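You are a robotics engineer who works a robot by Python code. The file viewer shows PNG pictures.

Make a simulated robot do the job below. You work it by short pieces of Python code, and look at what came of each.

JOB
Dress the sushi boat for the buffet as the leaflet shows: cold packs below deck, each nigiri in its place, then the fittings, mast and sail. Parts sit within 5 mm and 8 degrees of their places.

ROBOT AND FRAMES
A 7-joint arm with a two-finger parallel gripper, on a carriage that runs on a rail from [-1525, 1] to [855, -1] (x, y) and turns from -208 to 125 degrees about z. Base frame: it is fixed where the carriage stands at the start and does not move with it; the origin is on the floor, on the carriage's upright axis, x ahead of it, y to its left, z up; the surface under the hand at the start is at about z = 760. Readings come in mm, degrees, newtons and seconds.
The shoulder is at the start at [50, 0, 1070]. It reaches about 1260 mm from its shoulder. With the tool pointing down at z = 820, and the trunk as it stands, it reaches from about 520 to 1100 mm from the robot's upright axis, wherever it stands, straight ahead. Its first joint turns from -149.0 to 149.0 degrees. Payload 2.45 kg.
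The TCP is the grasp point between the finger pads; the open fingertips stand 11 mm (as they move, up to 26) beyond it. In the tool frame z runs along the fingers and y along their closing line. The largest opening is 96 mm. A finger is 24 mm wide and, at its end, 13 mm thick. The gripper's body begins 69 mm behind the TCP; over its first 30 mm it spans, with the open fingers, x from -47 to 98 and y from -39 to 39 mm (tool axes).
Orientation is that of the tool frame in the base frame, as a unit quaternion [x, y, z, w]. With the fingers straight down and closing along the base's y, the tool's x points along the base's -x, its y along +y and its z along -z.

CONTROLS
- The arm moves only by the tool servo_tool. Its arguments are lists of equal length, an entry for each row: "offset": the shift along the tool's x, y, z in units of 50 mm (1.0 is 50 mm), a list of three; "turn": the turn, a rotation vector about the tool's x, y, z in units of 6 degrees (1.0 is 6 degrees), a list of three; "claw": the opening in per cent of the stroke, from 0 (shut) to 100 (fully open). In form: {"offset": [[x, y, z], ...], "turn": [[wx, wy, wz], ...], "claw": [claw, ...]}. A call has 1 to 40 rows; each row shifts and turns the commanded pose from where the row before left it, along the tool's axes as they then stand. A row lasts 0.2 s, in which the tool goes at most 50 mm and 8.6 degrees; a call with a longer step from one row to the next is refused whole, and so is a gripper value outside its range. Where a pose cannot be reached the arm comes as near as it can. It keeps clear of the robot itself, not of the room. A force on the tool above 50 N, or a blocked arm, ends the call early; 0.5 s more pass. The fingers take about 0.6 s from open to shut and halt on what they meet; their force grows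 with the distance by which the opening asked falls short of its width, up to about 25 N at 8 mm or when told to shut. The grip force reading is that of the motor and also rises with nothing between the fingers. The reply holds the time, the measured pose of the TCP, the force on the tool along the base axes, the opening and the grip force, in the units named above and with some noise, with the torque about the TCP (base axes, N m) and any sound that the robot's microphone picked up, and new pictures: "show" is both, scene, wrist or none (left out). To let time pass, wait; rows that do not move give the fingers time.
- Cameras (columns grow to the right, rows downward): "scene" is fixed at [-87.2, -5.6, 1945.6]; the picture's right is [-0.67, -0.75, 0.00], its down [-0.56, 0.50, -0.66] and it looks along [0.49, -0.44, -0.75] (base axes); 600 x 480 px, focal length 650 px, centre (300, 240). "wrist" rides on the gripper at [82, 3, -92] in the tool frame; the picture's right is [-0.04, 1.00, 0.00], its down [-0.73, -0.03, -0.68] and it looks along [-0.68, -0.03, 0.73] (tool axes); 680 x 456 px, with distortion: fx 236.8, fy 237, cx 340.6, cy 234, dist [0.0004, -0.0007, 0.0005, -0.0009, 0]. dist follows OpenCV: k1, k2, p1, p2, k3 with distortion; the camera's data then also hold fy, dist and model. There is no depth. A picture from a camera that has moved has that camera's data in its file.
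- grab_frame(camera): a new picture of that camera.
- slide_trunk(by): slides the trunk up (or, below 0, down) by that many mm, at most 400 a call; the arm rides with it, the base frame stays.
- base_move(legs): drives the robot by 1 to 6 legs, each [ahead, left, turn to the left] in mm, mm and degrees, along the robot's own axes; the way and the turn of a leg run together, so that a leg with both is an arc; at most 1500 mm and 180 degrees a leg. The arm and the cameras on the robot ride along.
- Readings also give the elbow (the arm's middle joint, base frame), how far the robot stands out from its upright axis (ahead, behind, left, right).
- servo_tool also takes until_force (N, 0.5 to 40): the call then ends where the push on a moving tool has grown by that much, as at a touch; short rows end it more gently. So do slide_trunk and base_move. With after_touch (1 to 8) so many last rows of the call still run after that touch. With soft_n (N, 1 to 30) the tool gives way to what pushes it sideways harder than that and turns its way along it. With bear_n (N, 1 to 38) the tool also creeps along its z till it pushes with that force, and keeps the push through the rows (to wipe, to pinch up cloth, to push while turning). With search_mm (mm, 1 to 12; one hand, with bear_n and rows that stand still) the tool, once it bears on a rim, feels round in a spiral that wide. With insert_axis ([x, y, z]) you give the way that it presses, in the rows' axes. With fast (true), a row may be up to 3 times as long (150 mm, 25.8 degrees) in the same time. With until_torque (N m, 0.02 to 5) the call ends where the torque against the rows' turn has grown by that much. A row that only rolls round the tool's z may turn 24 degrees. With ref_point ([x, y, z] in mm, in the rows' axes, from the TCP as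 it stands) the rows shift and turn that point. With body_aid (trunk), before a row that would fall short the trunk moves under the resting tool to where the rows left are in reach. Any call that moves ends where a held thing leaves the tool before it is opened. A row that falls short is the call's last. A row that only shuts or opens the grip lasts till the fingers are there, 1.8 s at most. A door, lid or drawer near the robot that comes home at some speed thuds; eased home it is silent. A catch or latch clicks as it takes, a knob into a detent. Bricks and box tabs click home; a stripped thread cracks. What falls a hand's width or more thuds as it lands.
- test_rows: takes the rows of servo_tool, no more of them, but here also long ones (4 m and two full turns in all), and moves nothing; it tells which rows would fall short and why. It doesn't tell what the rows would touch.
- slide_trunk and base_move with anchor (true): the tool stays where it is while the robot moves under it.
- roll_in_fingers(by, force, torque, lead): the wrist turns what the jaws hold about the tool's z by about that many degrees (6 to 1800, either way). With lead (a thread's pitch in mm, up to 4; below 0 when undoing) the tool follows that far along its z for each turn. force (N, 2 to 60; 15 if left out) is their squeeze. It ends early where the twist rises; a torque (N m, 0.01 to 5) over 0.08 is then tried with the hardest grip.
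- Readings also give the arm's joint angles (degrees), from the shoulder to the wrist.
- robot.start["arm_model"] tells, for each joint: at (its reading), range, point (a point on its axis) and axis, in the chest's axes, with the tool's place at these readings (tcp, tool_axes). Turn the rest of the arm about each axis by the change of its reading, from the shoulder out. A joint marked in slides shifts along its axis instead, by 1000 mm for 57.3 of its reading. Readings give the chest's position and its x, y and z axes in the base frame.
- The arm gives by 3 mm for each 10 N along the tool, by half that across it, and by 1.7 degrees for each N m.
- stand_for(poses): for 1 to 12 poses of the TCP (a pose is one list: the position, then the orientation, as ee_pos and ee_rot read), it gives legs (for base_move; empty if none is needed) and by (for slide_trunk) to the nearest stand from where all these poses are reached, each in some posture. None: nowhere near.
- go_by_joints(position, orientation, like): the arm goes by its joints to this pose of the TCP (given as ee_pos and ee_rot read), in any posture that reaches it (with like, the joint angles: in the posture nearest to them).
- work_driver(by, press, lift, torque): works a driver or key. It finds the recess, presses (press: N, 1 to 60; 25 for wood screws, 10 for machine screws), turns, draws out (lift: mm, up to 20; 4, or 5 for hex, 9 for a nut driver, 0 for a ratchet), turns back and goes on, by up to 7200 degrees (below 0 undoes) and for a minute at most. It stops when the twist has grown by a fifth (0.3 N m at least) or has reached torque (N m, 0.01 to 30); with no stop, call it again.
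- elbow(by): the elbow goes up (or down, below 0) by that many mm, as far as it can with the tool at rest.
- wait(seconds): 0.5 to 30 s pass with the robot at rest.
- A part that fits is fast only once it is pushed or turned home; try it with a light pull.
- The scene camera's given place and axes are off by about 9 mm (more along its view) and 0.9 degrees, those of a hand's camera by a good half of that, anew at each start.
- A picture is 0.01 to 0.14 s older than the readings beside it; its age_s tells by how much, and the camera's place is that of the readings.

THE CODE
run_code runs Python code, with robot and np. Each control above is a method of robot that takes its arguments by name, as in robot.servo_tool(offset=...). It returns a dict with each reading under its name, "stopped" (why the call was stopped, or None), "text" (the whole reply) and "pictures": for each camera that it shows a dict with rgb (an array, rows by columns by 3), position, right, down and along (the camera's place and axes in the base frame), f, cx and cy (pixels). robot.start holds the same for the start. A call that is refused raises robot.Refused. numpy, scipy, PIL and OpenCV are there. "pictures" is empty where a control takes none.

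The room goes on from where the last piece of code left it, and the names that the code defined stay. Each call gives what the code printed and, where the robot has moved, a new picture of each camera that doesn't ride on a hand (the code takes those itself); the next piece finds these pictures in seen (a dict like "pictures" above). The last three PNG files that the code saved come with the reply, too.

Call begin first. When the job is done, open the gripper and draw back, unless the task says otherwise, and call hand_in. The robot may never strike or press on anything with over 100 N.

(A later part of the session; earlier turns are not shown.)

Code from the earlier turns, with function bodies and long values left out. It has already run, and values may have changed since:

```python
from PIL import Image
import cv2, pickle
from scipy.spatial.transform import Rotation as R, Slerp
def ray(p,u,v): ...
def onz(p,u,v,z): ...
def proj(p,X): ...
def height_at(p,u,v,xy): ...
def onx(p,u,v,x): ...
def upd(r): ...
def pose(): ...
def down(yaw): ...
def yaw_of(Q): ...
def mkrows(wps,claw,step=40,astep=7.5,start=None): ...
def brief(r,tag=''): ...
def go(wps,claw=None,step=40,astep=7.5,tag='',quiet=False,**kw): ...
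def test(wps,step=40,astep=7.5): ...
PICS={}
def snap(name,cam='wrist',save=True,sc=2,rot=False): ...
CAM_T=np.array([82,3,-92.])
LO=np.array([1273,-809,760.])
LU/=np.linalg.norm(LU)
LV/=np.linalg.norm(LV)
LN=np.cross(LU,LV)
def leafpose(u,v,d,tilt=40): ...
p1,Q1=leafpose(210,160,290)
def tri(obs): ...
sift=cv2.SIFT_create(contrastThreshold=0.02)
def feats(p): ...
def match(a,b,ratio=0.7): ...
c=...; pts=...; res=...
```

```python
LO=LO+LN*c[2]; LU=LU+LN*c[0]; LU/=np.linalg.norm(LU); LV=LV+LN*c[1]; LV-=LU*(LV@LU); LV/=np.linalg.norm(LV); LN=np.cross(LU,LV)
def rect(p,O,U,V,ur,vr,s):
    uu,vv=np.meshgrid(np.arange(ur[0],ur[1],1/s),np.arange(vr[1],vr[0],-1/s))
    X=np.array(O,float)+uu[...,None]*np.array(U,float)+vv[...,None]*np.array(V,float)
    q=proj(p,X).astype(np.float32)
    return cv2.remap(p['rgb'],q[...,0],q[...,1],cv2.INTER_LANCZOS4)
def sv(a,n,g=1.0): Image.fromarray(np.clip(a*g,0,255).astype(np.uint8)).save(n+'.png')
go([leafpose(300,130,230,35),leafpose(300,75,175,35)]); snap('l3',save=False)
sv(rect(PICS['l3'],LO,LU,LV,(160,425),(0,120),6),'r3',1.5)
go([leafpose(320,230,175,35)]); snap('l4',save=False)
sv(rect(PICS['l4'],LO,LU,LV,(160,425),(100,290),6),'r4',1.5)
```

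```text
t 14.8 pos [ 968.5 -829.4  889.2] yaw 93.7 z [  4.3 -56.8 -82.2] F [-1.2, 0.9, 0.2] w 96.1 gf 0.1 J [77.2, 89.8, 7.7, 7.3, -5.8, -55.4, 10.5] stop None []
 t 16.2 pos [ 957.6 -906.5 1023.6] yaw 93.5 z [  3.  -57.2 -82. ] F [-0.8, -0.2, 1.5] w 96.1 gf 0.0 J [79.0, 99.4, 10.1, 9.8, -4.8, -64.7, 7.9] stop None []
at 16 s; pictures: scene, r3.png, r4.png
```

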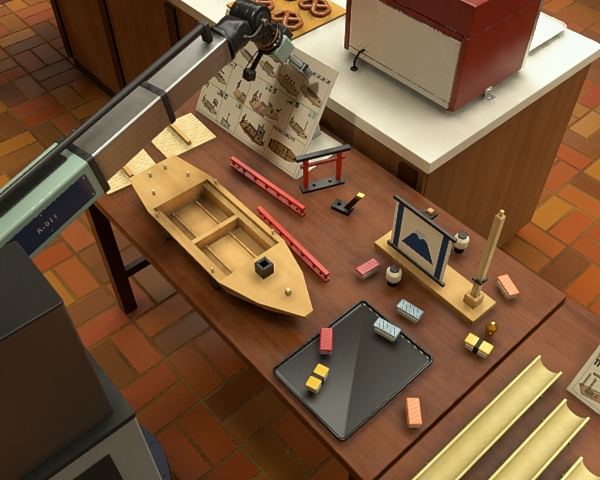

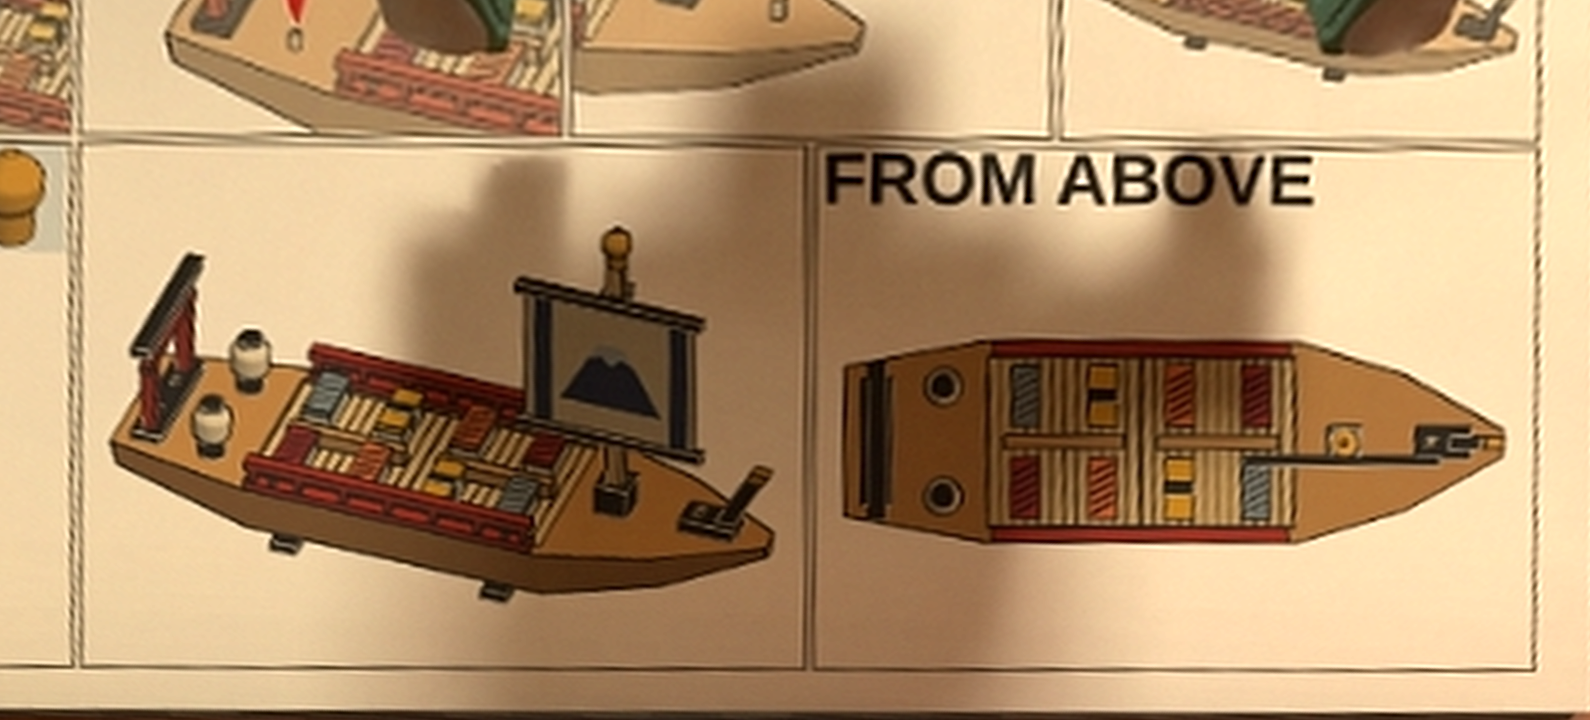

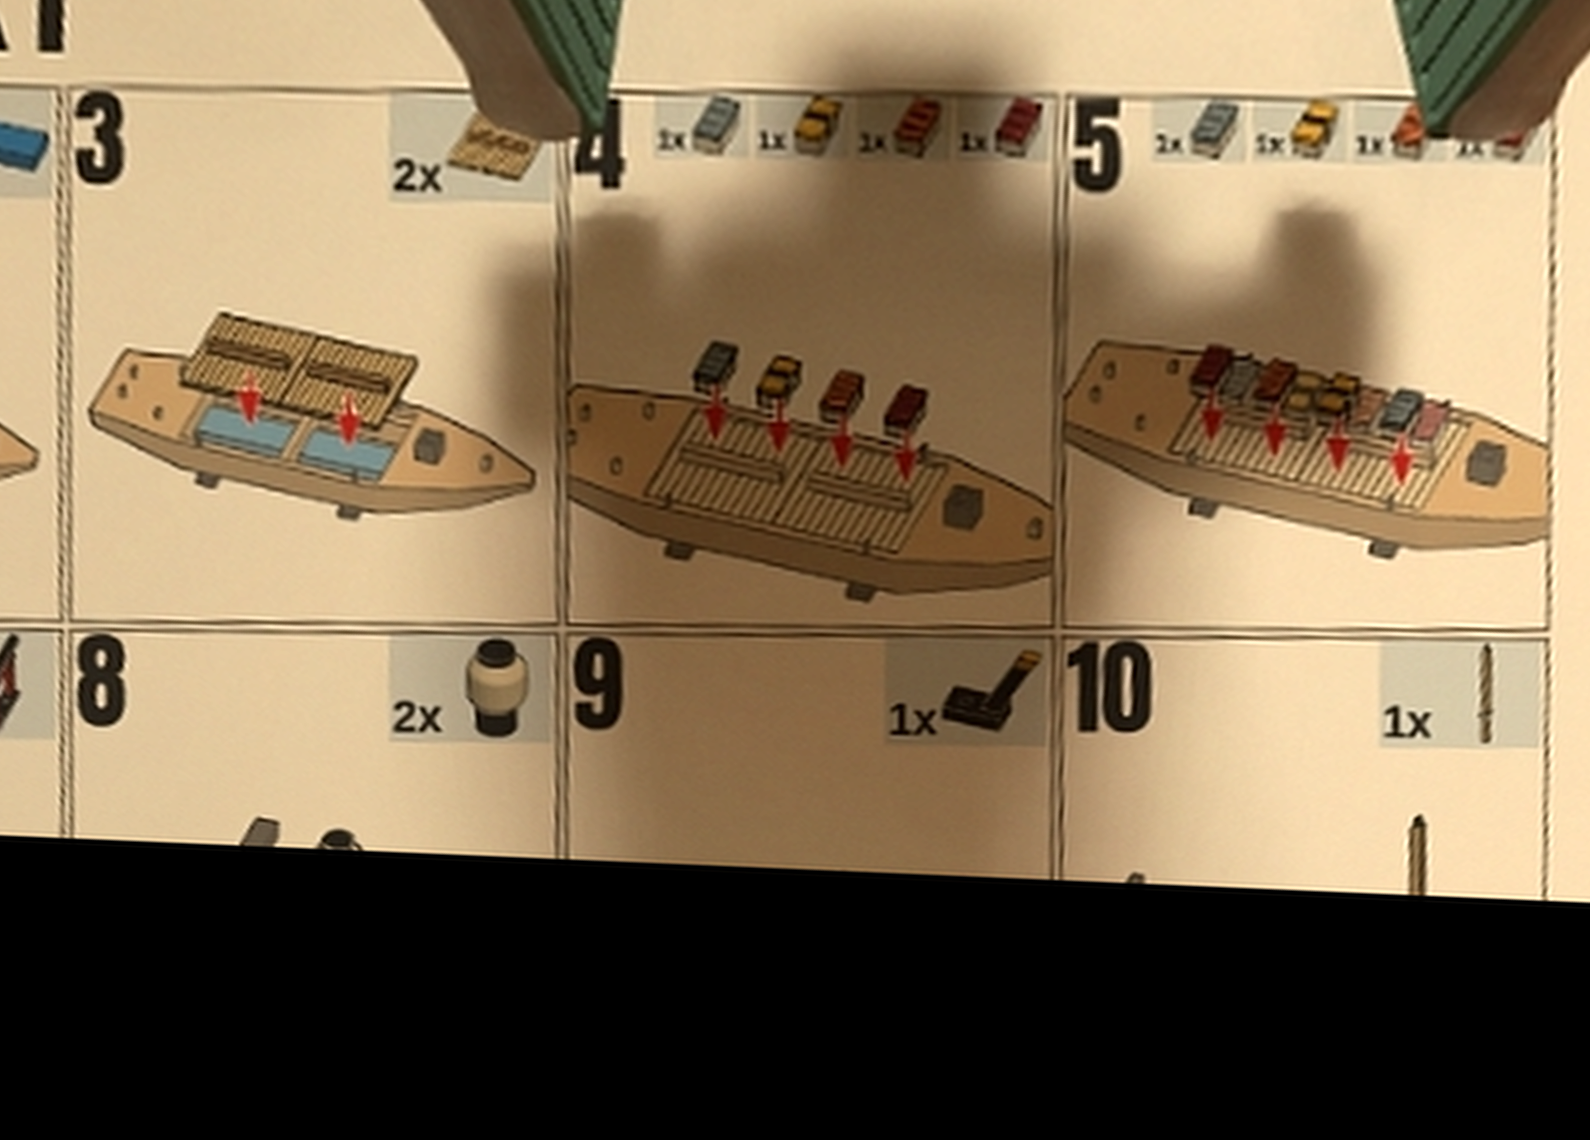

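```python
go([leafpose(310,145,175,35)]); snap('l5',save=False)
sv(rect(PICS['l5'],LO,LU,LV,(160,425),(90,200),6),'r5',1.5)
go([leafpose(95,230,175,35)]); snap('l6',save=False)
sv(rect(PICS['l6'],LO,LU,LV,(0,260),(170,290),6),'r6',1.5)
go([leafpose(95,140,175,35)]); snap('l7',save=False)
go([leafpose(95,70,180,35)]); snap('l8',save=False)
sv(np.vstack([rect(PICS['l7'],LO,LU,LV,(0,260),(95,190),6),rect(PICS['l8'],LO,LU,LV,(0,260),(0,100),6)]),'r7',1.5)
```

```text
t 17.4 pos [ 964.  -861.2  950.9] yaw 93.6 z [  3.  -57.5 -81.7] F [-0.1, -0.1, -0.2] w 96.1 gf 0.2 J [77.9, 94.4, 8.6, 8.3, -5.8, -59.7, 9.7] stop None []
 t 19.1 pos [1180.7 -892.7 1022.5] yaw 93.6 z [  4.4 -57.4 -81.7] F [-0.6, 1.3, -0.6] w 96.1 gf 0.0 J [64.1, 98.6, 11.6, 11.3, -13.2, -66.0, 23.8] stop None []
 t 20.2 pos [1178.6 -846.5  943.3] yaw 93.2 z [  3.5 -57.1 -82. ] F [-0.4, -0.2, -0.7] w 96.1 gf 0.1 J [62.7, 93.6, 10.2, 9.9, -15.0, -61.8, 27.1] stop None []
 t 21.4 pos [1174.  -808.6  887.4] yaw 93.8 z [  3.4 -57.5 -81.8] F [-0.3, 0.1, -1.2] w 96.1 gf 0.0 J [61.7, 89.6, 9.1, 8.8, -16.4, -58.1, 28.9] stop None []
at 21 s; pictures: scene, r5.png, r6.png, r7.png
```

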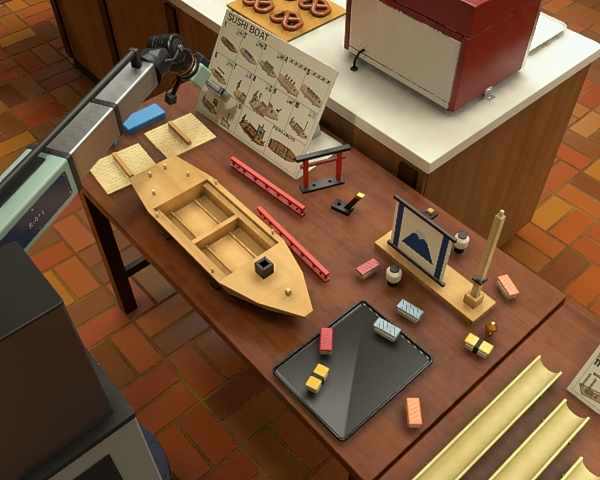

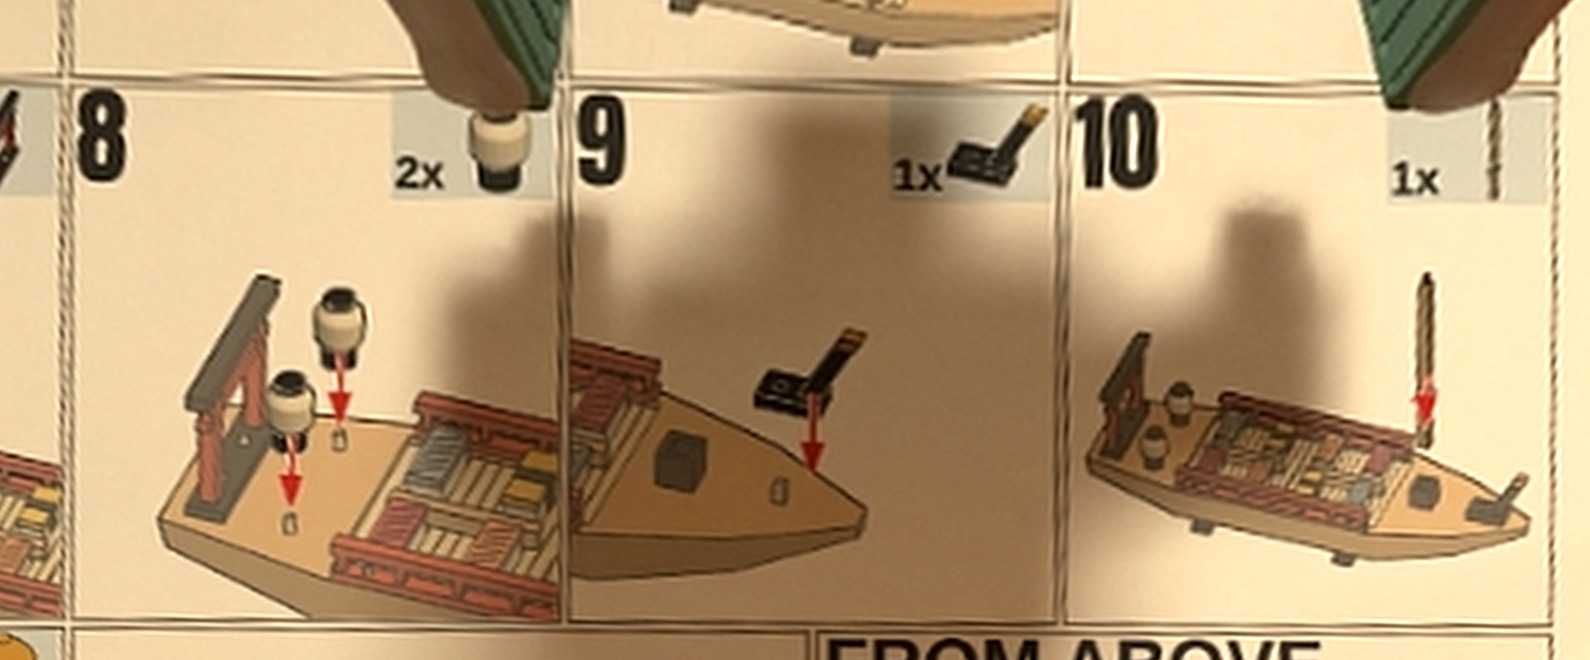

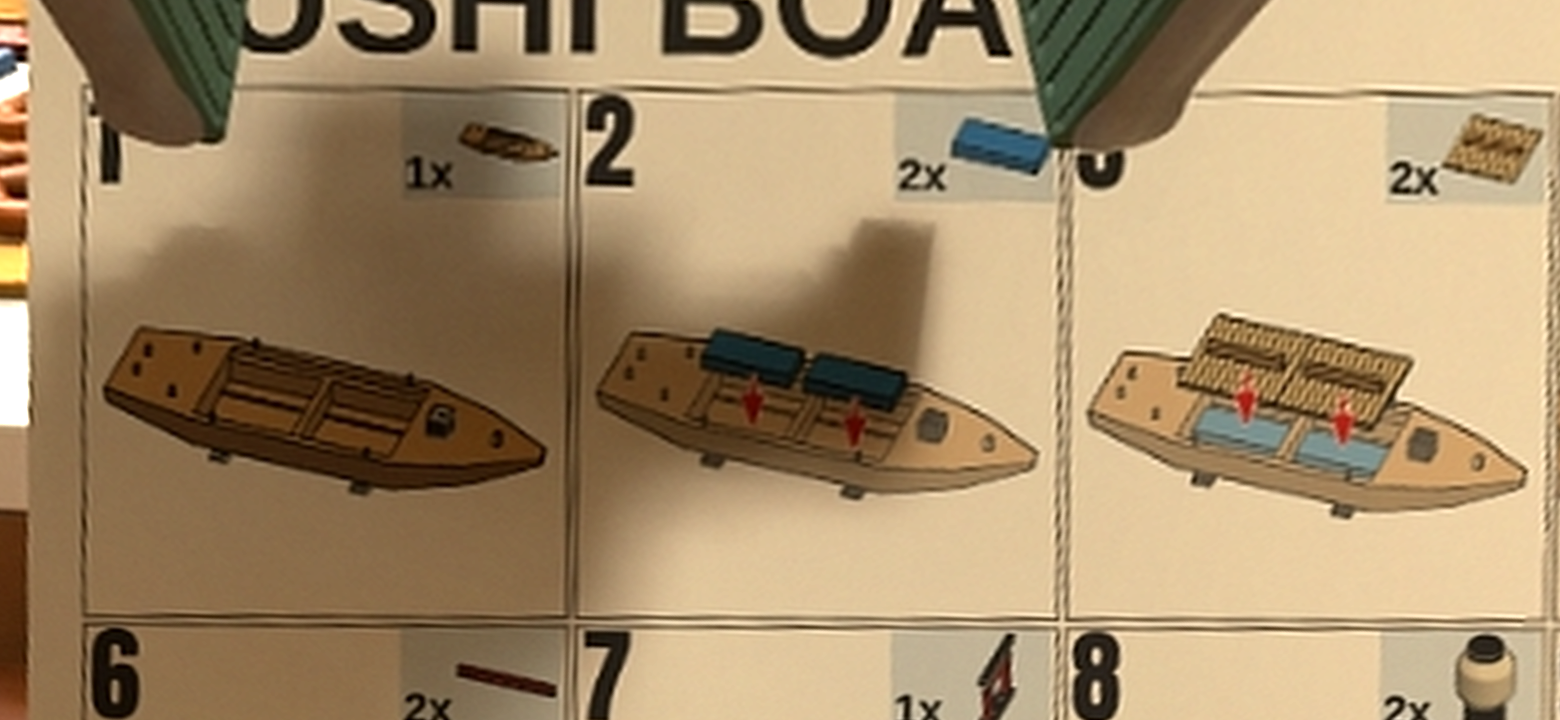

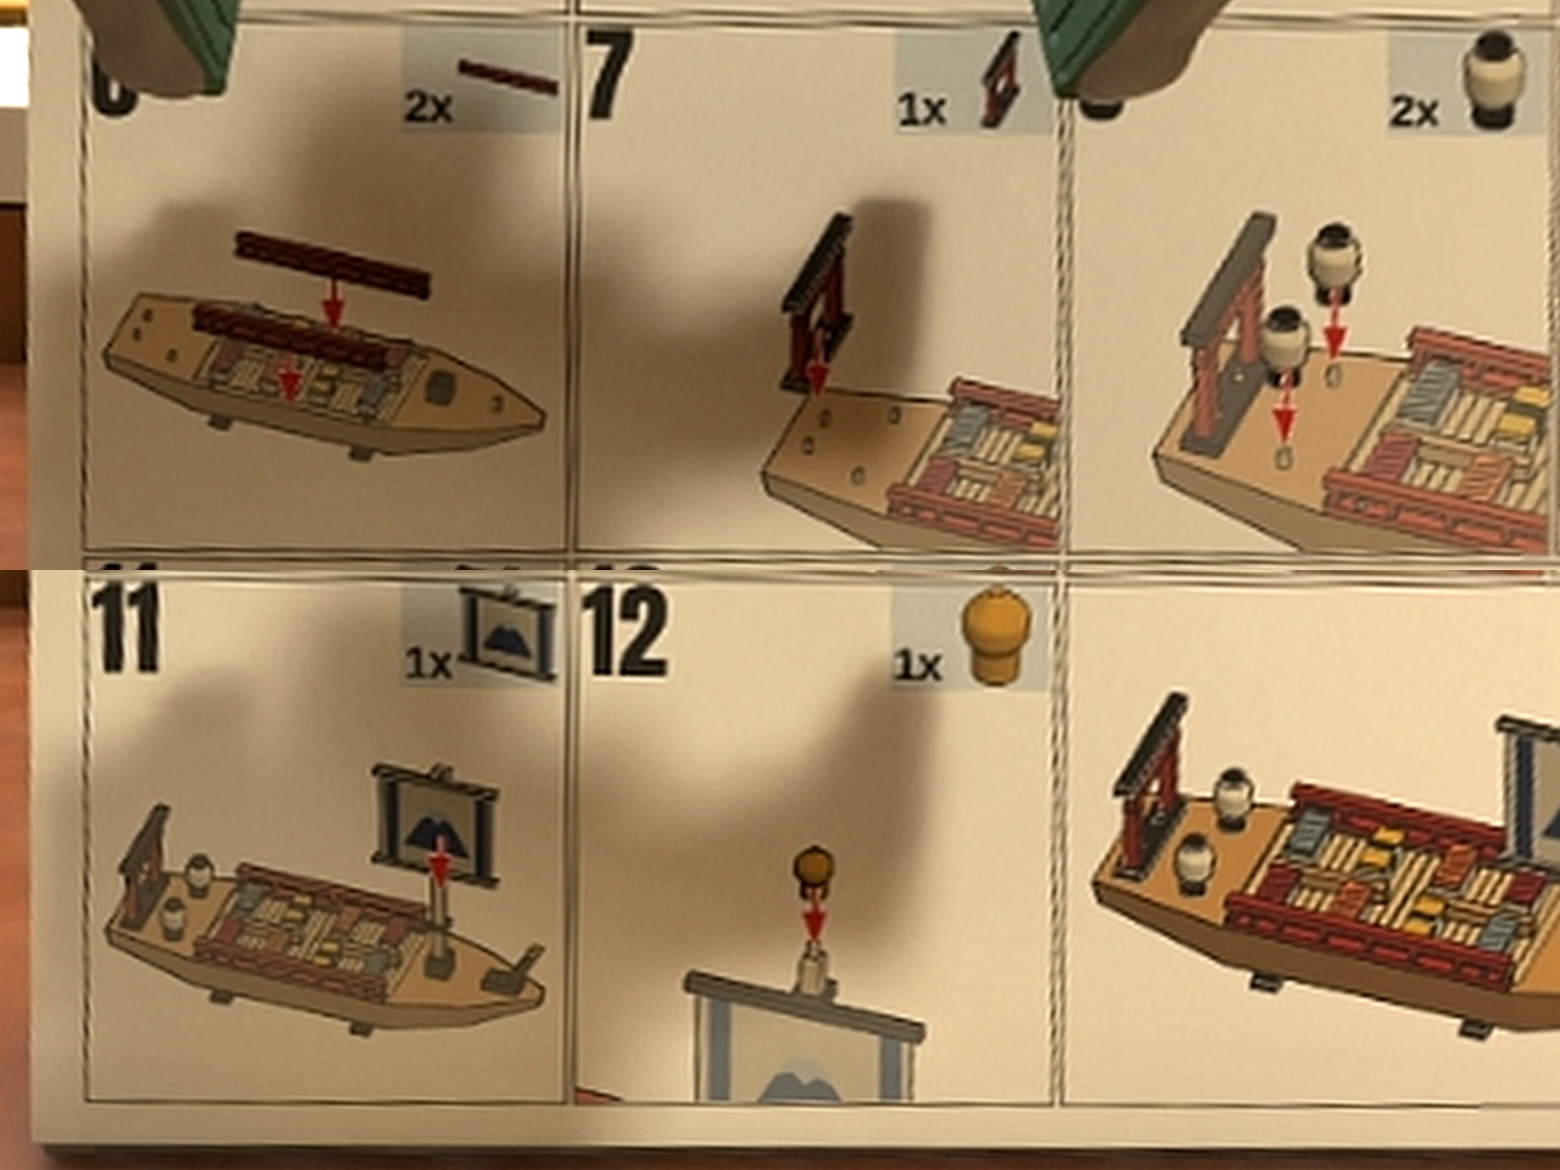

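```python
print('gate top near',tri([(PICS['scene0'],888/3,478/3),(PICS['a1'],368/2,205/2)]))
print('gate top far',tri([(PICS['scene0'],1048/3,440/3),(PICS['a1'],124/2,122/2)]))
go([leafpose(95,110,230,35),leafpose(305,110,230,35)],quiet=True)
k=0
for (u,v,d) in [(305,75,170),(308,68,168),(302,62,168),(306,80,166),(300,71,165),(309,85,170)]:
    go([leafpose(u,v,d,35)],quiet=True); snap('fa%d'%k,save=False); k+=1
go([leafpose(260,150,260,35)],quiet=True)
k=0
for (u,v,d,t,roll) in [(210,170,280,35,0),(210,170,280,20,0),(170,170,280,35,35),(250,170,280,35,-35),(210,200,300,45,-20),(210,200,300,10,25),(140,200,300,25,60),(280,200,300,25,-60),(210,200,320,30,0)]:
    p,Q=leafpose(u,v,d,t); C=p+Q.apply(CAM_T); Q=Q*R.from_rotvec([0,0,np.radians(roll)]); p=C-Q.apply(CAM_T)
    go([(p,Q)],tag=str(k)); snap('c%d'%k,save=(k in(6,7)),sc=1.3); k+=1
```

```text
gate top near (array([ 823.3, -802.2,  867.5]), [0.9704471612765124, 1.9726931382991044])
gate top far (array([ 770.4, -936.7,  865.3]), [0.7552441891379076, 1.849261387564479])
0 t 30.3 pos [1059.4 -778.2 1022.3] yaw 93.6 z [  3.3 -57.5 -81.8] F [0.2, 0.1, 0.2] w 96.1 gf 0.0 J [68.8, 100.6, 7.3, 7.0, -11.0, -67.1, 18.7] stop None []
1 t 31.5 pos [1057.5 -766.9  993.3] yaw 93.6 z [  2.6 -34.3 -93.9] F [-0.3, 0.5, 0.3] w 96.1 gf 0.1 J [70.0, 99.8, 8.3, 8.1, -5.3, -80.4, 16.1] stop None []
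2 t 33.2 pos [1050.4 -765.6 1015.1] yaw 53.1 z [  3.9 -56.9 -82.1] F [0.0, 0.5, 0.7] w 96.1 gf 0.1 J [69.3, 100.2, 6.8, 6.6, -10.1, -66.7, 53.0] stop None []
3 t 35.7 pos [1065.3 -767.3 1015.3] yaw 133.6 z [  2.9 -57.6 -81.7] F [0.1, -0.1, 0.4] w 96.1 gf 0.2 J [68.0, 100.0, 7.0, 6.8, -11.6, -66.8, -15.0] stop None []
4 t 36.8 pos [1088.7 -776.  1078.7] yaw 121.0 z [  4.5 -70.5 -70.8] F [-0.1, 0.1, 0.2] w 96.1 gf 0.0 J [65.9, 103.5, 6.9, 6.7, -16.0, -61.4, 2.3] stop None []
5 t 39.1 pos [1021.9 -747.  1009.7] yaw 68.3 z [  1.2 -17.  -98.5] F [-0.4, 0.7, 0.7] w 96.1 gf 0.0 J [72.7, 101.7, 8.6, 8.4, -2.3, -92.1, 38.1] stop None []
6 t 40.9 pos [1056.9 -730.5 1020.2] yaw 31.2 z [  2.4 -42.5 -90.5] F [-0.7, 0.2, -0.5] w 96.1 gf 0.0 J [68.5, 102.1, 7.0, 6.8, -7.7, -78.1, 77.7] stop None []
7 t 44.7 pos [1060.4 -734.8 1024.6] yaw 155.6 z [  2.6 -42.3 -90.6] F [0.7, 0.1, 0.1] w 96.1 gf 0.1 J [68.3, 102.3, 7.1, 6.9, -7.8, -78.3, -41.9] stop None []
8 t 46.8 pos [1058.1 -756.4 1058.7] yaw 93.4 z [  2.8 -49.7 -86.7] F [1.0, -0.1, -0.4] w 96.1 gf 0.0 J [68.8, 104.3, 7.4, 7.2, -8.9, -75.7, 17.5] stop None []
at 47 s; pictures: scene, c6.png, c7.png
```

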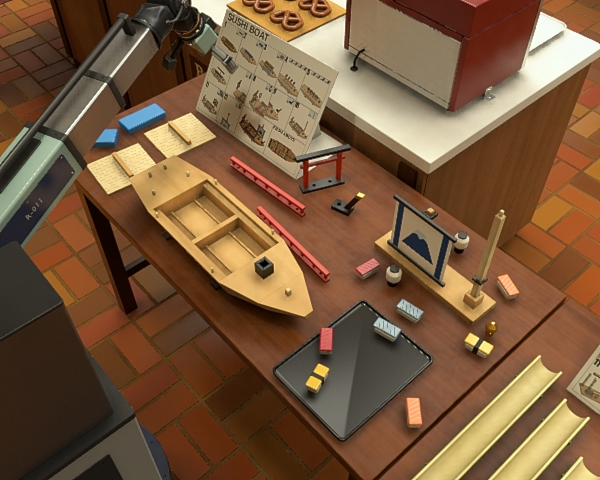

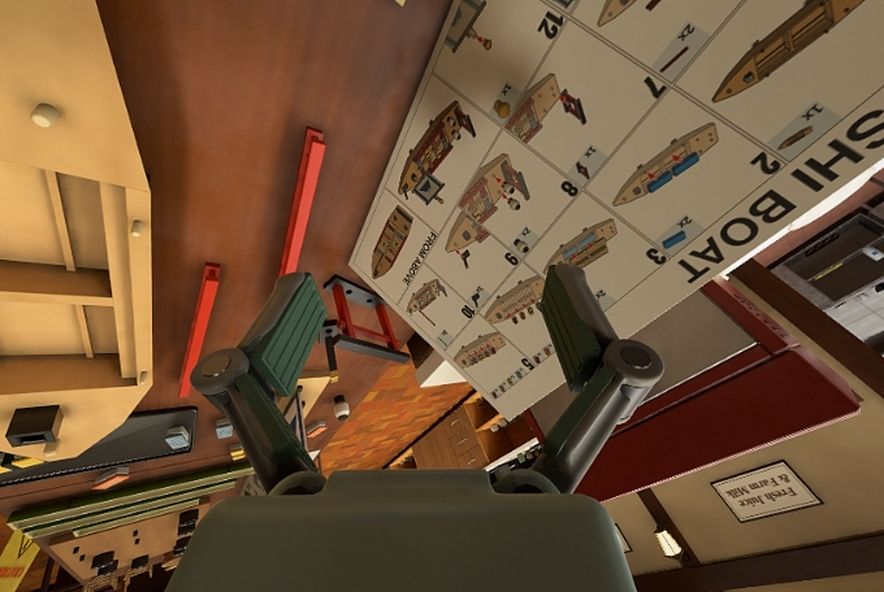

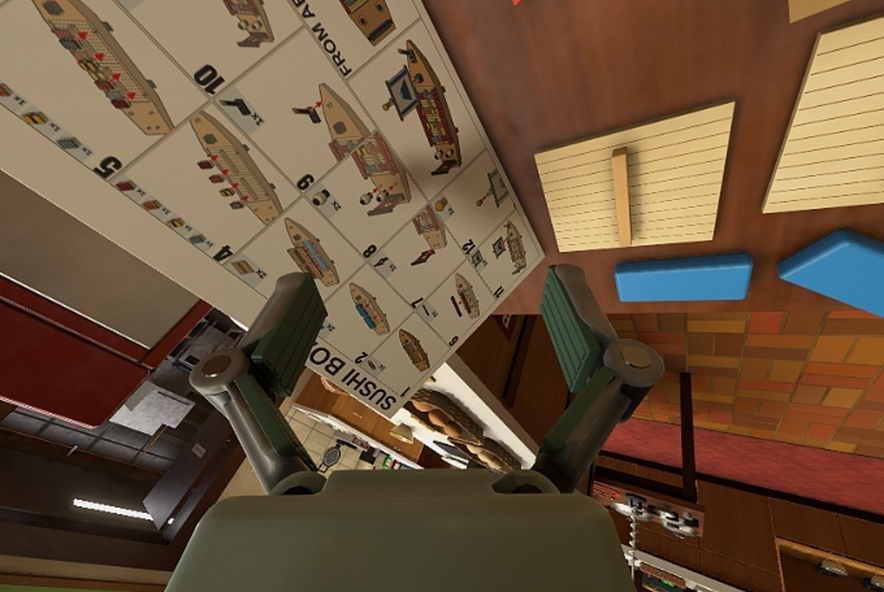

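```python
k=0
for (x,y,z,yaw) in [(1080,-640,1000,90),(1150,-620,960,40),(1180,-600,960,0),(1230,-600,960,90),(1200,-600,960,140),(1200,-600,960,180),(1300,-590,930,180),(1020,-560,960,180),(900,-560,960,180),(750,-560,960,180),(800,-620,960,90),(950,-620,960,90),(950,-570,960,0),(750,-570,960,0)]:
    r=go([([x,y,z],down(yaw))],quiet=True) if abs(yaw-yaw_of(pose()[1]))%360<170 or abs(yaw-yaw_of(pose()[1]))%360>190 else None
    if r is None: print('skip',k)
    else: print(k,pose()[0],r['joint angles'],r['stopped'])
    snap('d%d'%k,save=(k in (6,8,11)),sc=2); k+=1
```

```text
0 [1079.  -637.9 1001.9] [66.3, 102.0, 7.3, 7.1, 0.1, -102.1, 23.2] None
1 [1150.4 -622.6  958.7] [60.5, 98.4, 7.5, 7.3, -0.2, -98.3, 79.2] None
2 [1178.7 -600.2  960.3] [57.7, 98.6, 7.4, 7.2, 0.2, -98.5, 121.9] None
3 [1229.9 -599.5  961.3] [54.2, 98.3, 8.2, 8.0, 0.0, -98.4, 35.8] None
4 [1201.1 -599.2  959. ] [56.2, 98.3, 7.7, 7.5, 0.1, -98.3, -16.4] None
5 [1199.9 -600.7  957.9] [56.3, 98.3, 7.7, 7.6, 0.1, -98.4, -56.9] None
6 [1300.  -590.7  932.6] [49.5, 95.9, 9.1, 8.9, 0.0, -95.7, -49.7] None
7 [1017.7 -557.4  958.6] [68.7, 99.9, 4.2, 4.1, 0.2, -99.6, -68.8] None
8 [ 900. -563.  961.] [79.9, 100.7, 3.5, 3.4, 0.0, -100.8, -80.1] None
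9 [ 752.3 -559.4  961.4] [95.0, 101.0, 3.2, 3.1, -0.1, -101.1, -95.2] None
10 [ 798.7 -617.6  957.3] [90.0, 99.6, 4.9, 4.8, -0.1, -100.0, -0.8] None
11 [ 951.2 -622.6  958.8] [76.4, 99.4, 5.4, 5.3, 0.2, -99.4, 13.5] None
12 [ 950.  -569.3  962.8] [75.3, 100.6, 3.9, 3.8, 0.0, -100.3, 104.6] None
13 [ 750.4 -566.9  958. ] [95.0, 100.3, 3.4, 3.4, 0.0, -100.4, 84.7] None
at 74 s; pictures: scene, d6.png, d8.png, d11.png
```

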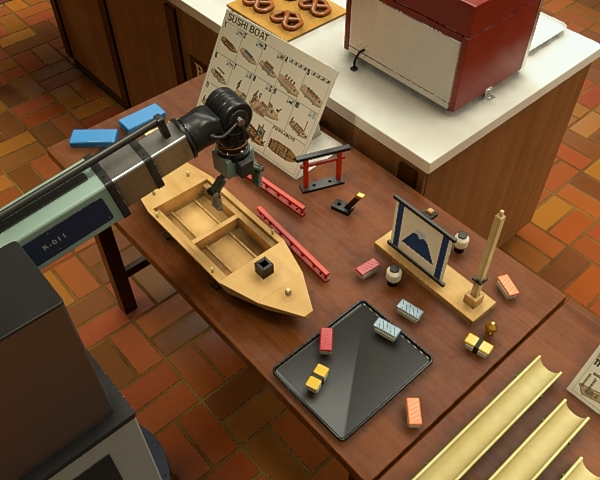

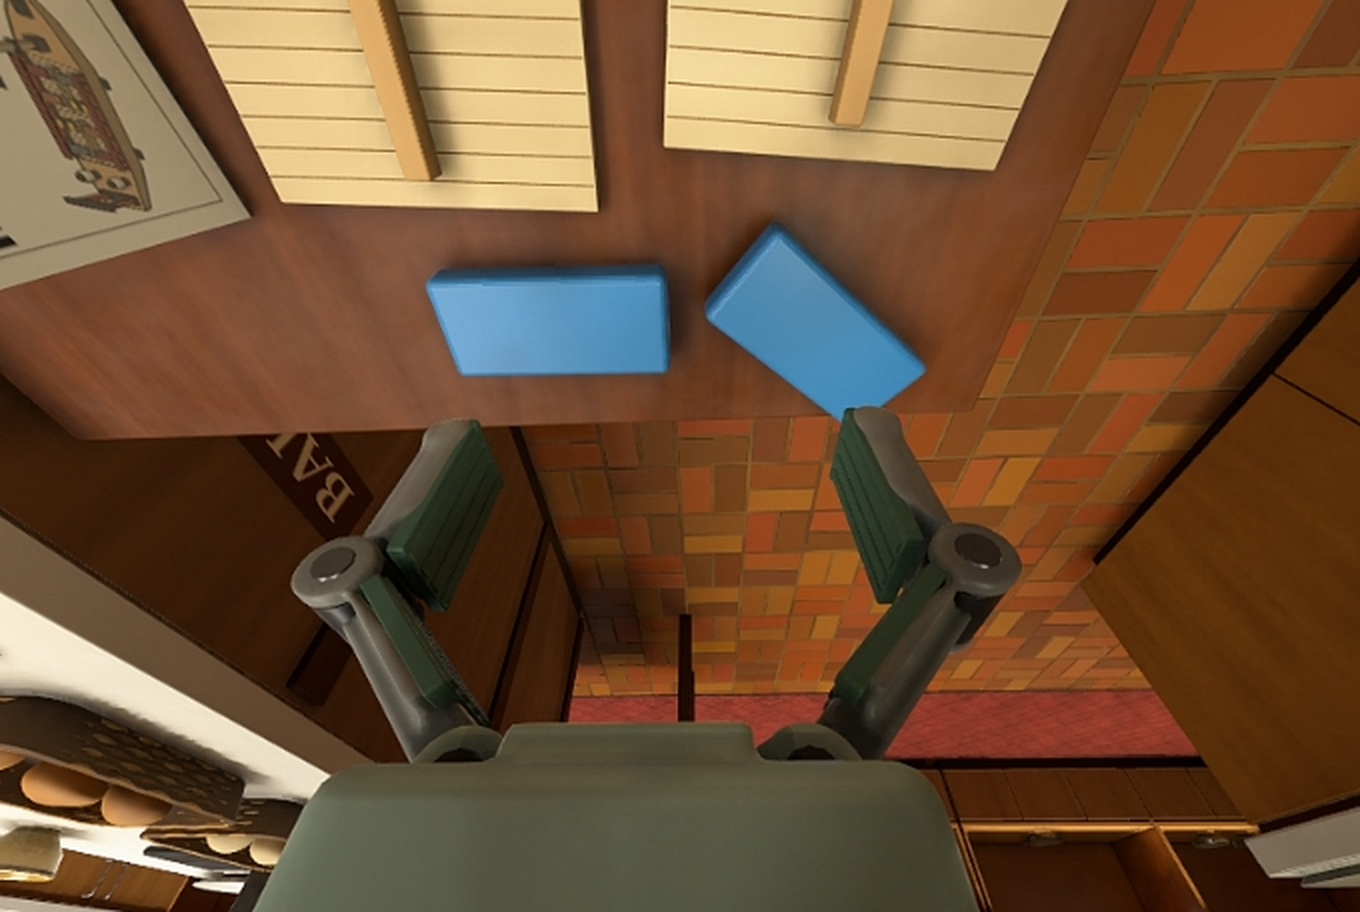

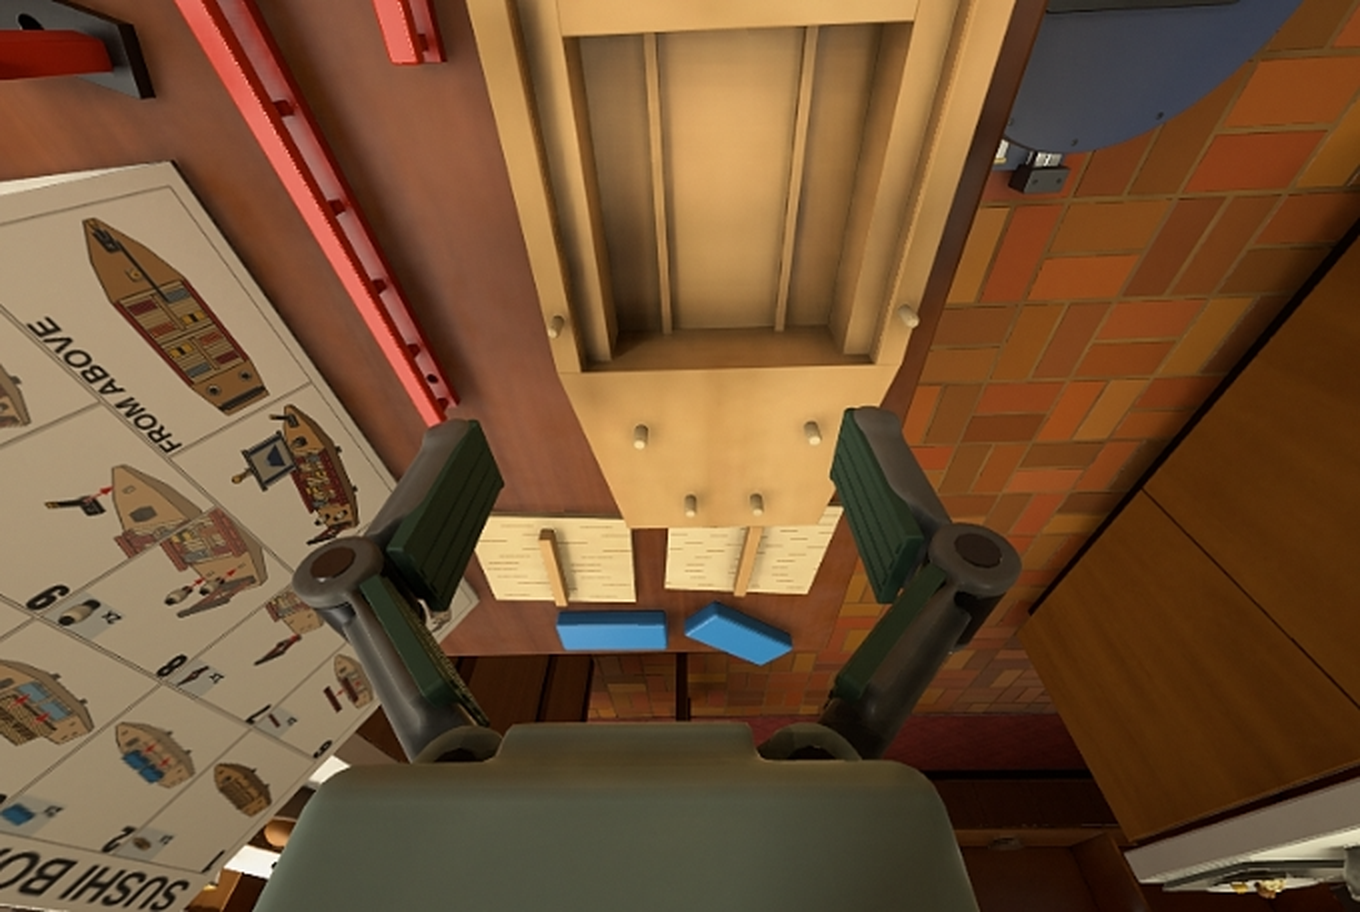

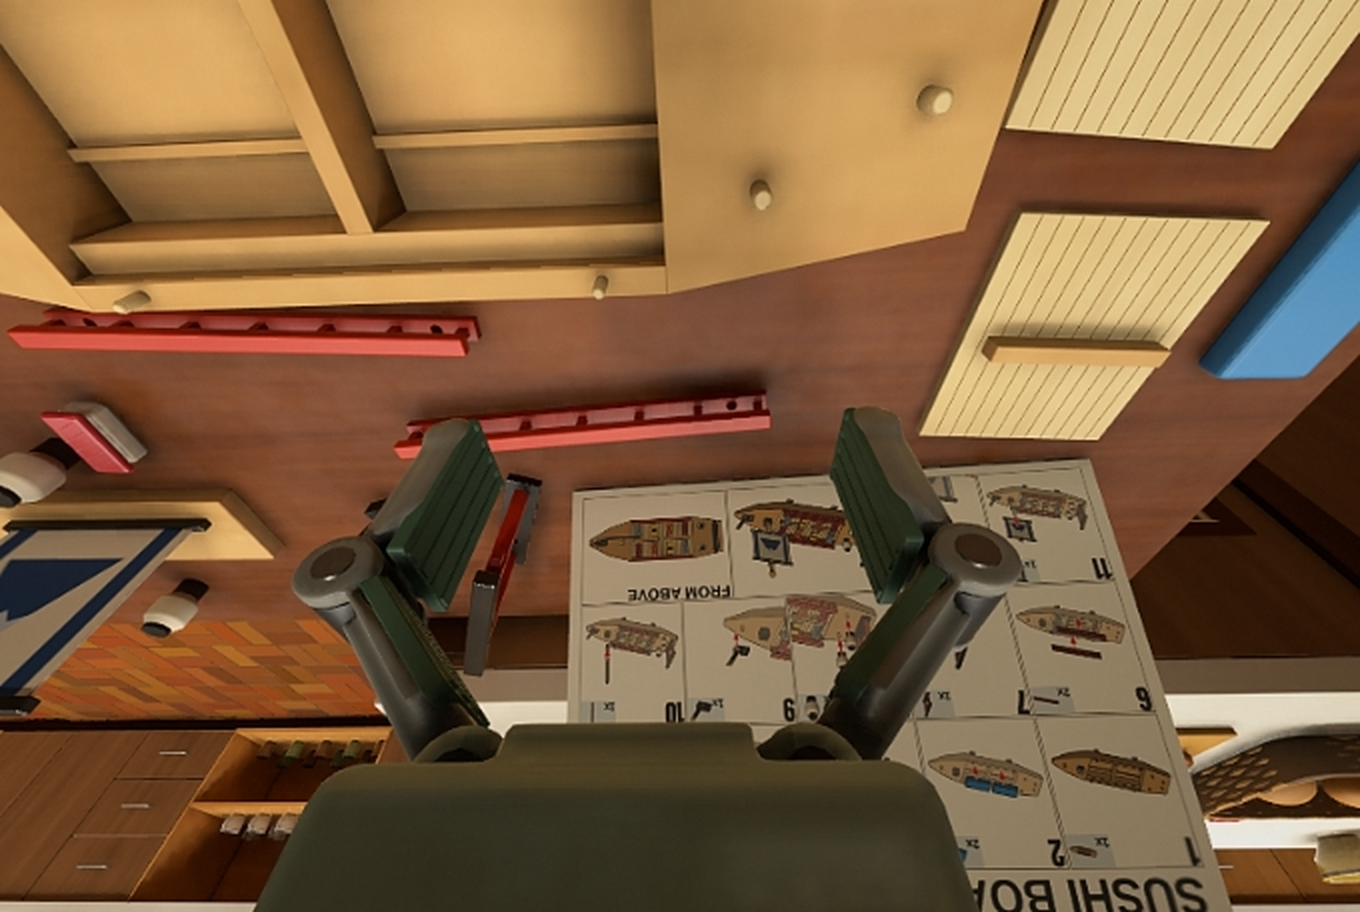

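```python
from scipy.optimize import least_squares
names=[n for n in PICS if n[0] in 'lcd' or n=='fa0']
# mask of the gripper (open) in the wrist picture
GM=np.zeros((456,680),np.uint8)
for poly in ([(205,205),(243,205),(256,240),(230,310),(255,358),(120,456),(150,380),(195,375),(140,300),(145,270)],[(410,200),(452,200),(515,270),(510,305),(450,375),(490,385),(495,456),(375,358),(425,300),(410,240)],[(120,456),(150,375),(250,355),(380,355),(480,375),(495,456)]):
    cv2.fillPoly(GM,[np.array(poly)],255)
GM=cv2.dilate(GM,np.ones((7,7)))
RF={}
for n in names:
    p=PICS[n]; s=2.0
    uu,vv=np.meshgrid(np.arange(0,420,1/s),np.arange(297,0,-1/s))
    X=LO+uu[...,None]*LU+vv[...,None]*LV
    q=proj(p,X).astype(np.float32); z=(X-p['position'])@p['along']
    im=cv2.remap(cv2.cvtColor(p['rgb'],cv2.COLOR_RGB2GRAY),q[...,0],q[...,1],cv2.INTER_CUBIC)
    mk=cv2.remap(255-GM,q[...,0],q[...,1],cv2.INTER_NEAREST); mk[z<50]=0; mk=cv2.erode(mk,np.ones((15,15)))
    k,d=sift.detectAndCompute(im,mk)
    if len(k)<20: continue
    xy=np.array([a.pt for a in k])-0.25; uv=np.c_[xy[:,0]/s,297-xy[:,1]/s]
    RF[n]=(uv,proj(p,LO+uv[:,:1]*LU+uv[:,1:]*LV),d)
ns=list(RF); PAIRS=[]
for i,a in enumerate(ns):
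    for b in ns[i+1:]:
        m=[x for x,y in cv2.BFMatcher().knnMatch(RF[a][2],RF[b][2],k=2) if x.distance<0.7*y.distance]
        ia=np.array([x.queryIdx for x in m],int); ib=np.array([x.trainIdx for x in m],int)
        if len(m)<15: continue
        ok=np.linalg.norm(RF[a][0][ia]-RF[b][0][ib],axis=1)<25; ia=ia[ok];ib=ib[ok]
        if len(ia)<15: continue
        H,inl=cv2.findHomography(RF[a][0][ia],RF[b][0][ib],cv2.RANSAC,0.6); inl=inl.ravel()>0
        if inl.sum()<15: continue
        sel=np.random.permutation(np.where(inl)[0])[:40]
        PAIRS.append((a,b,RF[a][1][ia[sel]],RF[b][1][ib[sel]]))
print(len(PAIRS),ns)
def corr(p,h,extra=None):
    M=np.c_[p['right'],p['down'],p['along']]
    U,_,Vt=np.linalg.svd(M); M=U@Vt
    pos=np.array(p['position'])+M@h[:3]; M=M@R.from_rotvec(np.radians(h[3:6])).as_matrix()
    if extra is not None:
        pos=pos+extra[:3]; M=R.from_rotvec(np.radians(extra[3:])).as_matrix()@M
    q=dict(p); q.update(position=pos,right=M[:,0],down=M[:,1],along=M[:,2]); return q
def onplane(p,uv,O,N):
    d=p['along']+np.outer((uv[:,0]-p['cx'])/p['f'],p['right'])+np.outer((uv[:,1]-p['cy'])/p.get('fy',p['f']),p['down'])
    return p['position']+d*(((O-p['position'])@N)/(d@N))[:,None]
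def resid(x,ex=False):
    N=LN+x[6]*0.01*LU+x[7]*0.01*LV; N/=np.linalg.norm(N); O=LO+LN*x[8]+200*LU+150*LV
    C={n:corr(PICS[n],x[:6],x[9+6*i:15+6*i] if ex else None) for i,n in enumerate(ns)}
    out=[(onplane(C[a],A,O,N)-onplane(C[b],B,O,N))@np.c_[LU,LV] for a,b,A,B in PAIRS]
    out=np.concatenate(out).ravel()
    if ex: out=np.r_[out/0.3/3,(x[9:].reshape(-1,6)/[0.3,0.3,0.3,0.05,0.05,0.05]).ravel()]
    return out
print('before',resid(np.zeros(9)).std())
sol=least_squares(resid,np.zeros(9),loss='soft_l1'); print(np.round(sol.x,2).tolist(),sol.fun.std())
sol2=least_squares(resid,np.r_[sol.x,np.zeros(6*len(ns))],args=(True,),max_nfev=8); print(np.round(sol2.x[:9],2).tolist(),sol2.fun[:-6*len(ns)].std()*0.9)
E=sol2.x[9:].reshape(-1,6); print(np.round(E.std(0),3).tolist())
print(np.round(np.sqrt(np.diag(np.linalg.inv(sol2.jac.T@sol2.jac)))[:9],2).tolist())
```

```text
456 ['l0', 'l1', 'l2', 'l3', 'l4', 'l5', 'l6', 'l7', 'l8', 'fa0', 'c0', 'c1', 'c2', 'c3', 'c4', 'c5', 'c6', 'c7', 'c8', 'd0', 'd1', 'd2', 'd3', 'd4', 'd5', 'd6', 'd7', 'd8', 'd9', 'd10', 'd11', 'd12']
before 4.652331039998197
[6.03, -3.57, -2.76, 0.07, -0.22, -0.18, -0.24, -0.77, 4.34] 1.2567736912083711
[6.37, -3.2, -2.72, 0.05, -0.34, -0.18, -0.48, -0.88, 5.14] 0.2251519902846467
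[0.578, 0.569, 0.511, 0.064, 0.075, 0.102]
[0.1, 0.22, 0.17, 0.02, 0.02, 0.02, 0.04, 0.03, 0.27]
at 74 s; pictures: none, as the robot has not moved
```

```python
HE=sol2.x[:6].copy()
def cam(n):
    p=PICS[n] if isinstance(n,str) else n
    return corr(p,HE) if p['rgb'].shape[1]==680 else (corr(p,HS) if 'HS' in globals() else p)
def totool(p):
    e,Q=p['ee']; q=dict(p); M=Q.inv()
    q.update(position=M.apply(p['position']-e),right=M.apply(p['right']),down=M.apply(p['down']),along=M.apply(p['along'])); return q
for n in ['d6','d8','d11','c6']:
    t=totool(PICS[n]); print(n,np.round(t['position'],2).tolist(),np.round(t['along'],4).tolist(),np.round(t['right'],4).tolist())
t=totool(cam('d8')); print(t['position'])
def ony(p,u,v,y):
    o,d=ray(p,u,v); return o+d*(y-o[1])/d[1]
f2=lambda u,v,s=2:((u+0.5)/s-0.5,(v+0.5)/s-0.5)
for (u,v,y) in [(475,421,-48),(503,480,-48),(847,409,48),(831,470,48),(443,612,-48),(403,562,-48),(885,603,48),(910,545,48)]:
    print(ony(t,*f2(u,v),y), ony(totool(PICS['d8']),*f2(u,v),y))
for i in range(4):
    r=upd(robot.wait(seconds=0.5)); print(r['ee_pos'],r['ee_rot'],r['force'],r['moment'])
print(r['text'])
print(robot.grab_frame(camera='wrist').keys())
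for n,e in zip(ns,E): print(n,np.round(e,2).tolist())
```

```text
d6 [82.3, 4.31, -92.61] [-0.679, -0.0296, 0.7337] [-0.0435, 0.9991, 0.0]
d8 [82.2, 2.68, -93.34] [-0.679, -0.0235, 0.7338] [-0.0386, 0.9993, -0.0037]
d11 [81.53, 2.63, -92.38] [-0.6784, -0.0262, 0.7342] [-0.0421, 0.9991, -0.0032]
c6 [80.47, 3.43, -91.54] [-0.6778, -0.0271, 0.7348] [-0.0407, 0.9992, -0.0007]
[ 86.2   9.2 -93.2]
[ 13.6 -48.    5.9] [ 16.8 -48.   -4.1]
[ -9.5 -48.    7.6] [ -4.  -48.   -2.6]
[14.1 48.   5.4] [-0.5 48.  19.3]
[-8.  48.   6.4] [-25.6  48.   20.3]
[ -6.8 -48.  -37.4] [ -1.1 -48.  -43.3]
[ 12.8 -48.  -38.2] [ 16.5 -48.  -43.9]
[ -3.3  48.  -39.4] [-21.   48.  -31.7]
[ 15.5  48.  -38.9] [  0.6  48.  -31.1]
[750.5, -566.9, 958.0] [1.0, 0.0, -0.001, -0.001] [-0.1, 0.5, 0.8] [0.01, -0.01, -0.01]
[750.5, -566.9, 958.0] [1.0, 0.0, -0.001, -0.001] [-0.8, 0.3, 0.6] [-0.04, 0.0, -0.02]
[750.6, -566.9, 958.0] [1.0, 0.0, -0.001, -0.001] [0.3, 0.2, 0.6] [0.04, 0.01, 0.0]
[750.6, -566.9, 958.0] [1.0, 0.0, -0.001, -0.001] [0.6, -0.7, 0.7] [0.01, 0.01, -0.07]
time: 76.3
ee_pos: [750.6, -566.9, 958.0]
ee_rot: [1.0, 0.0, -0.001, -0.001]
force: [0.6, -0.7, 0.7]
mean force: [-0.14, 0.14, 0.02]
moment: [0.01, 0.01, -0.07]
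grip_width: 96.1
gripper_force: 0.1
joint angles: [94.9, 100.3, 3.4, 3.3, -0.1, -100.4, 84.8]
elbow: [762.4, -469.7, 1155.8]
trunk travel left (down, up): [-575.0, 135.0]
robot x, y, heading: [754.2, -1.4, -0.2]
stands out: [312.0, 2489.0, 261.0, 636.0]
chest position: [753.2, -1.0, 1069.8]
chest axes: [[1.0, -0.0046, 0.0], [0.0046, 1.0, 0.0], [0.0, 0.0, 1.0]]
dict_keys(['stopped', 'text', 'taken', 'pictures'])
l0 [-0.09, 0.16, -0.07, 0.06, 0.04, 0.08]
l1 [0.18, 0.34, 0.15, -0.14, 0.06, 0.29]
l2 [-0.57, 0.05, -0.63, 0.06, -0.04, -0.11]
l3 [-0.97, 0.47, 1.69, -0.08, -0.01, -0.09]
l4 [-1.1, 0.04, -0.51, 0.08, 0.07, 0.02]
l5 [-0.53, -1.25, 0.23, -0.01, 0.0, -0.02]
l6 [-0.16, 0.47, -0.39, 0.06, -0.04, -0.17]
l7 [-0.07, -0.45, 0.03, -0.05, -0.13, -0.05]
l8 [0.28, 0.42, -0.21, -0.06, -0.05, -0.07]
fa0 [1.29, 0.69, 0.68, 0.02, 0.01, 0.1]
c0 [-0.66, -0.05, -0.15, 0.03, -0.05, -0.08]
c1 [-0.73, -0.99, 0.16, -0.14, -0.05, -0.07]
c2 [0.22, -0.12, -0.1, -0.02, -0.02, 0.09]
c3 [1.24, -0.37, -0.15, -0.03, -0.14, -0.17]
c4 [-0.32, -0.37, -0.67, 0.06, 0.03, -0.08]
c5 [0.58, -1.65, -0.54, -0.07, 0.1, -0.03]
c6 [0.32, 0.76, 0.58, -0.02, 0.05, 0.01]
c7 [0.58, 0.16, -0.37, -0.0, -0.08, -0.12]
c8 [-0.06, 0.25, -0.03, 0.08, 0.01, 0.06]
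d0 [0.17, -0.3, -0.58, 0.04, 0.02, 0.07]
d1 [0.32, 0.95, 0.15, 0.06, 0.08, 0.16]
d2 [0.28, -0.71, 0.77, 0.03, 0.01, -0.02]
d3 [0.0, -0.27, -0.35, 0.03, 0.01, 0.01]
d4 [0.35, 0.06, 0.47, -0.03, 0.02, -0.06]
d5 [-0.75, 0.83, 0.52, 0.04, 0.02, -0.05]
d6 [-0.34, 0.33, -0.28, 0.06, 0.06, -0.02]
d7 [-0.17, -0.11, 0.16, 0.02, 0.09, 0.03]
d8 [0.73, 0.3, -0.53, 0.08, -0.05, 0.11]
d9 [0.22, -0.16, 0.13, -0.02, 0.01, 0.06]
d10 [-0.72, 0.4, -0.4, -0.13, -0.12, 0.22]
d11 [-0.22, 0.16, -0.47, 0.02, 0.21, 0.04]
d12 [0.72, -0.04, 0.7, -0.08, -0.13, -0.05]
at 76 s; pictures: scene
```

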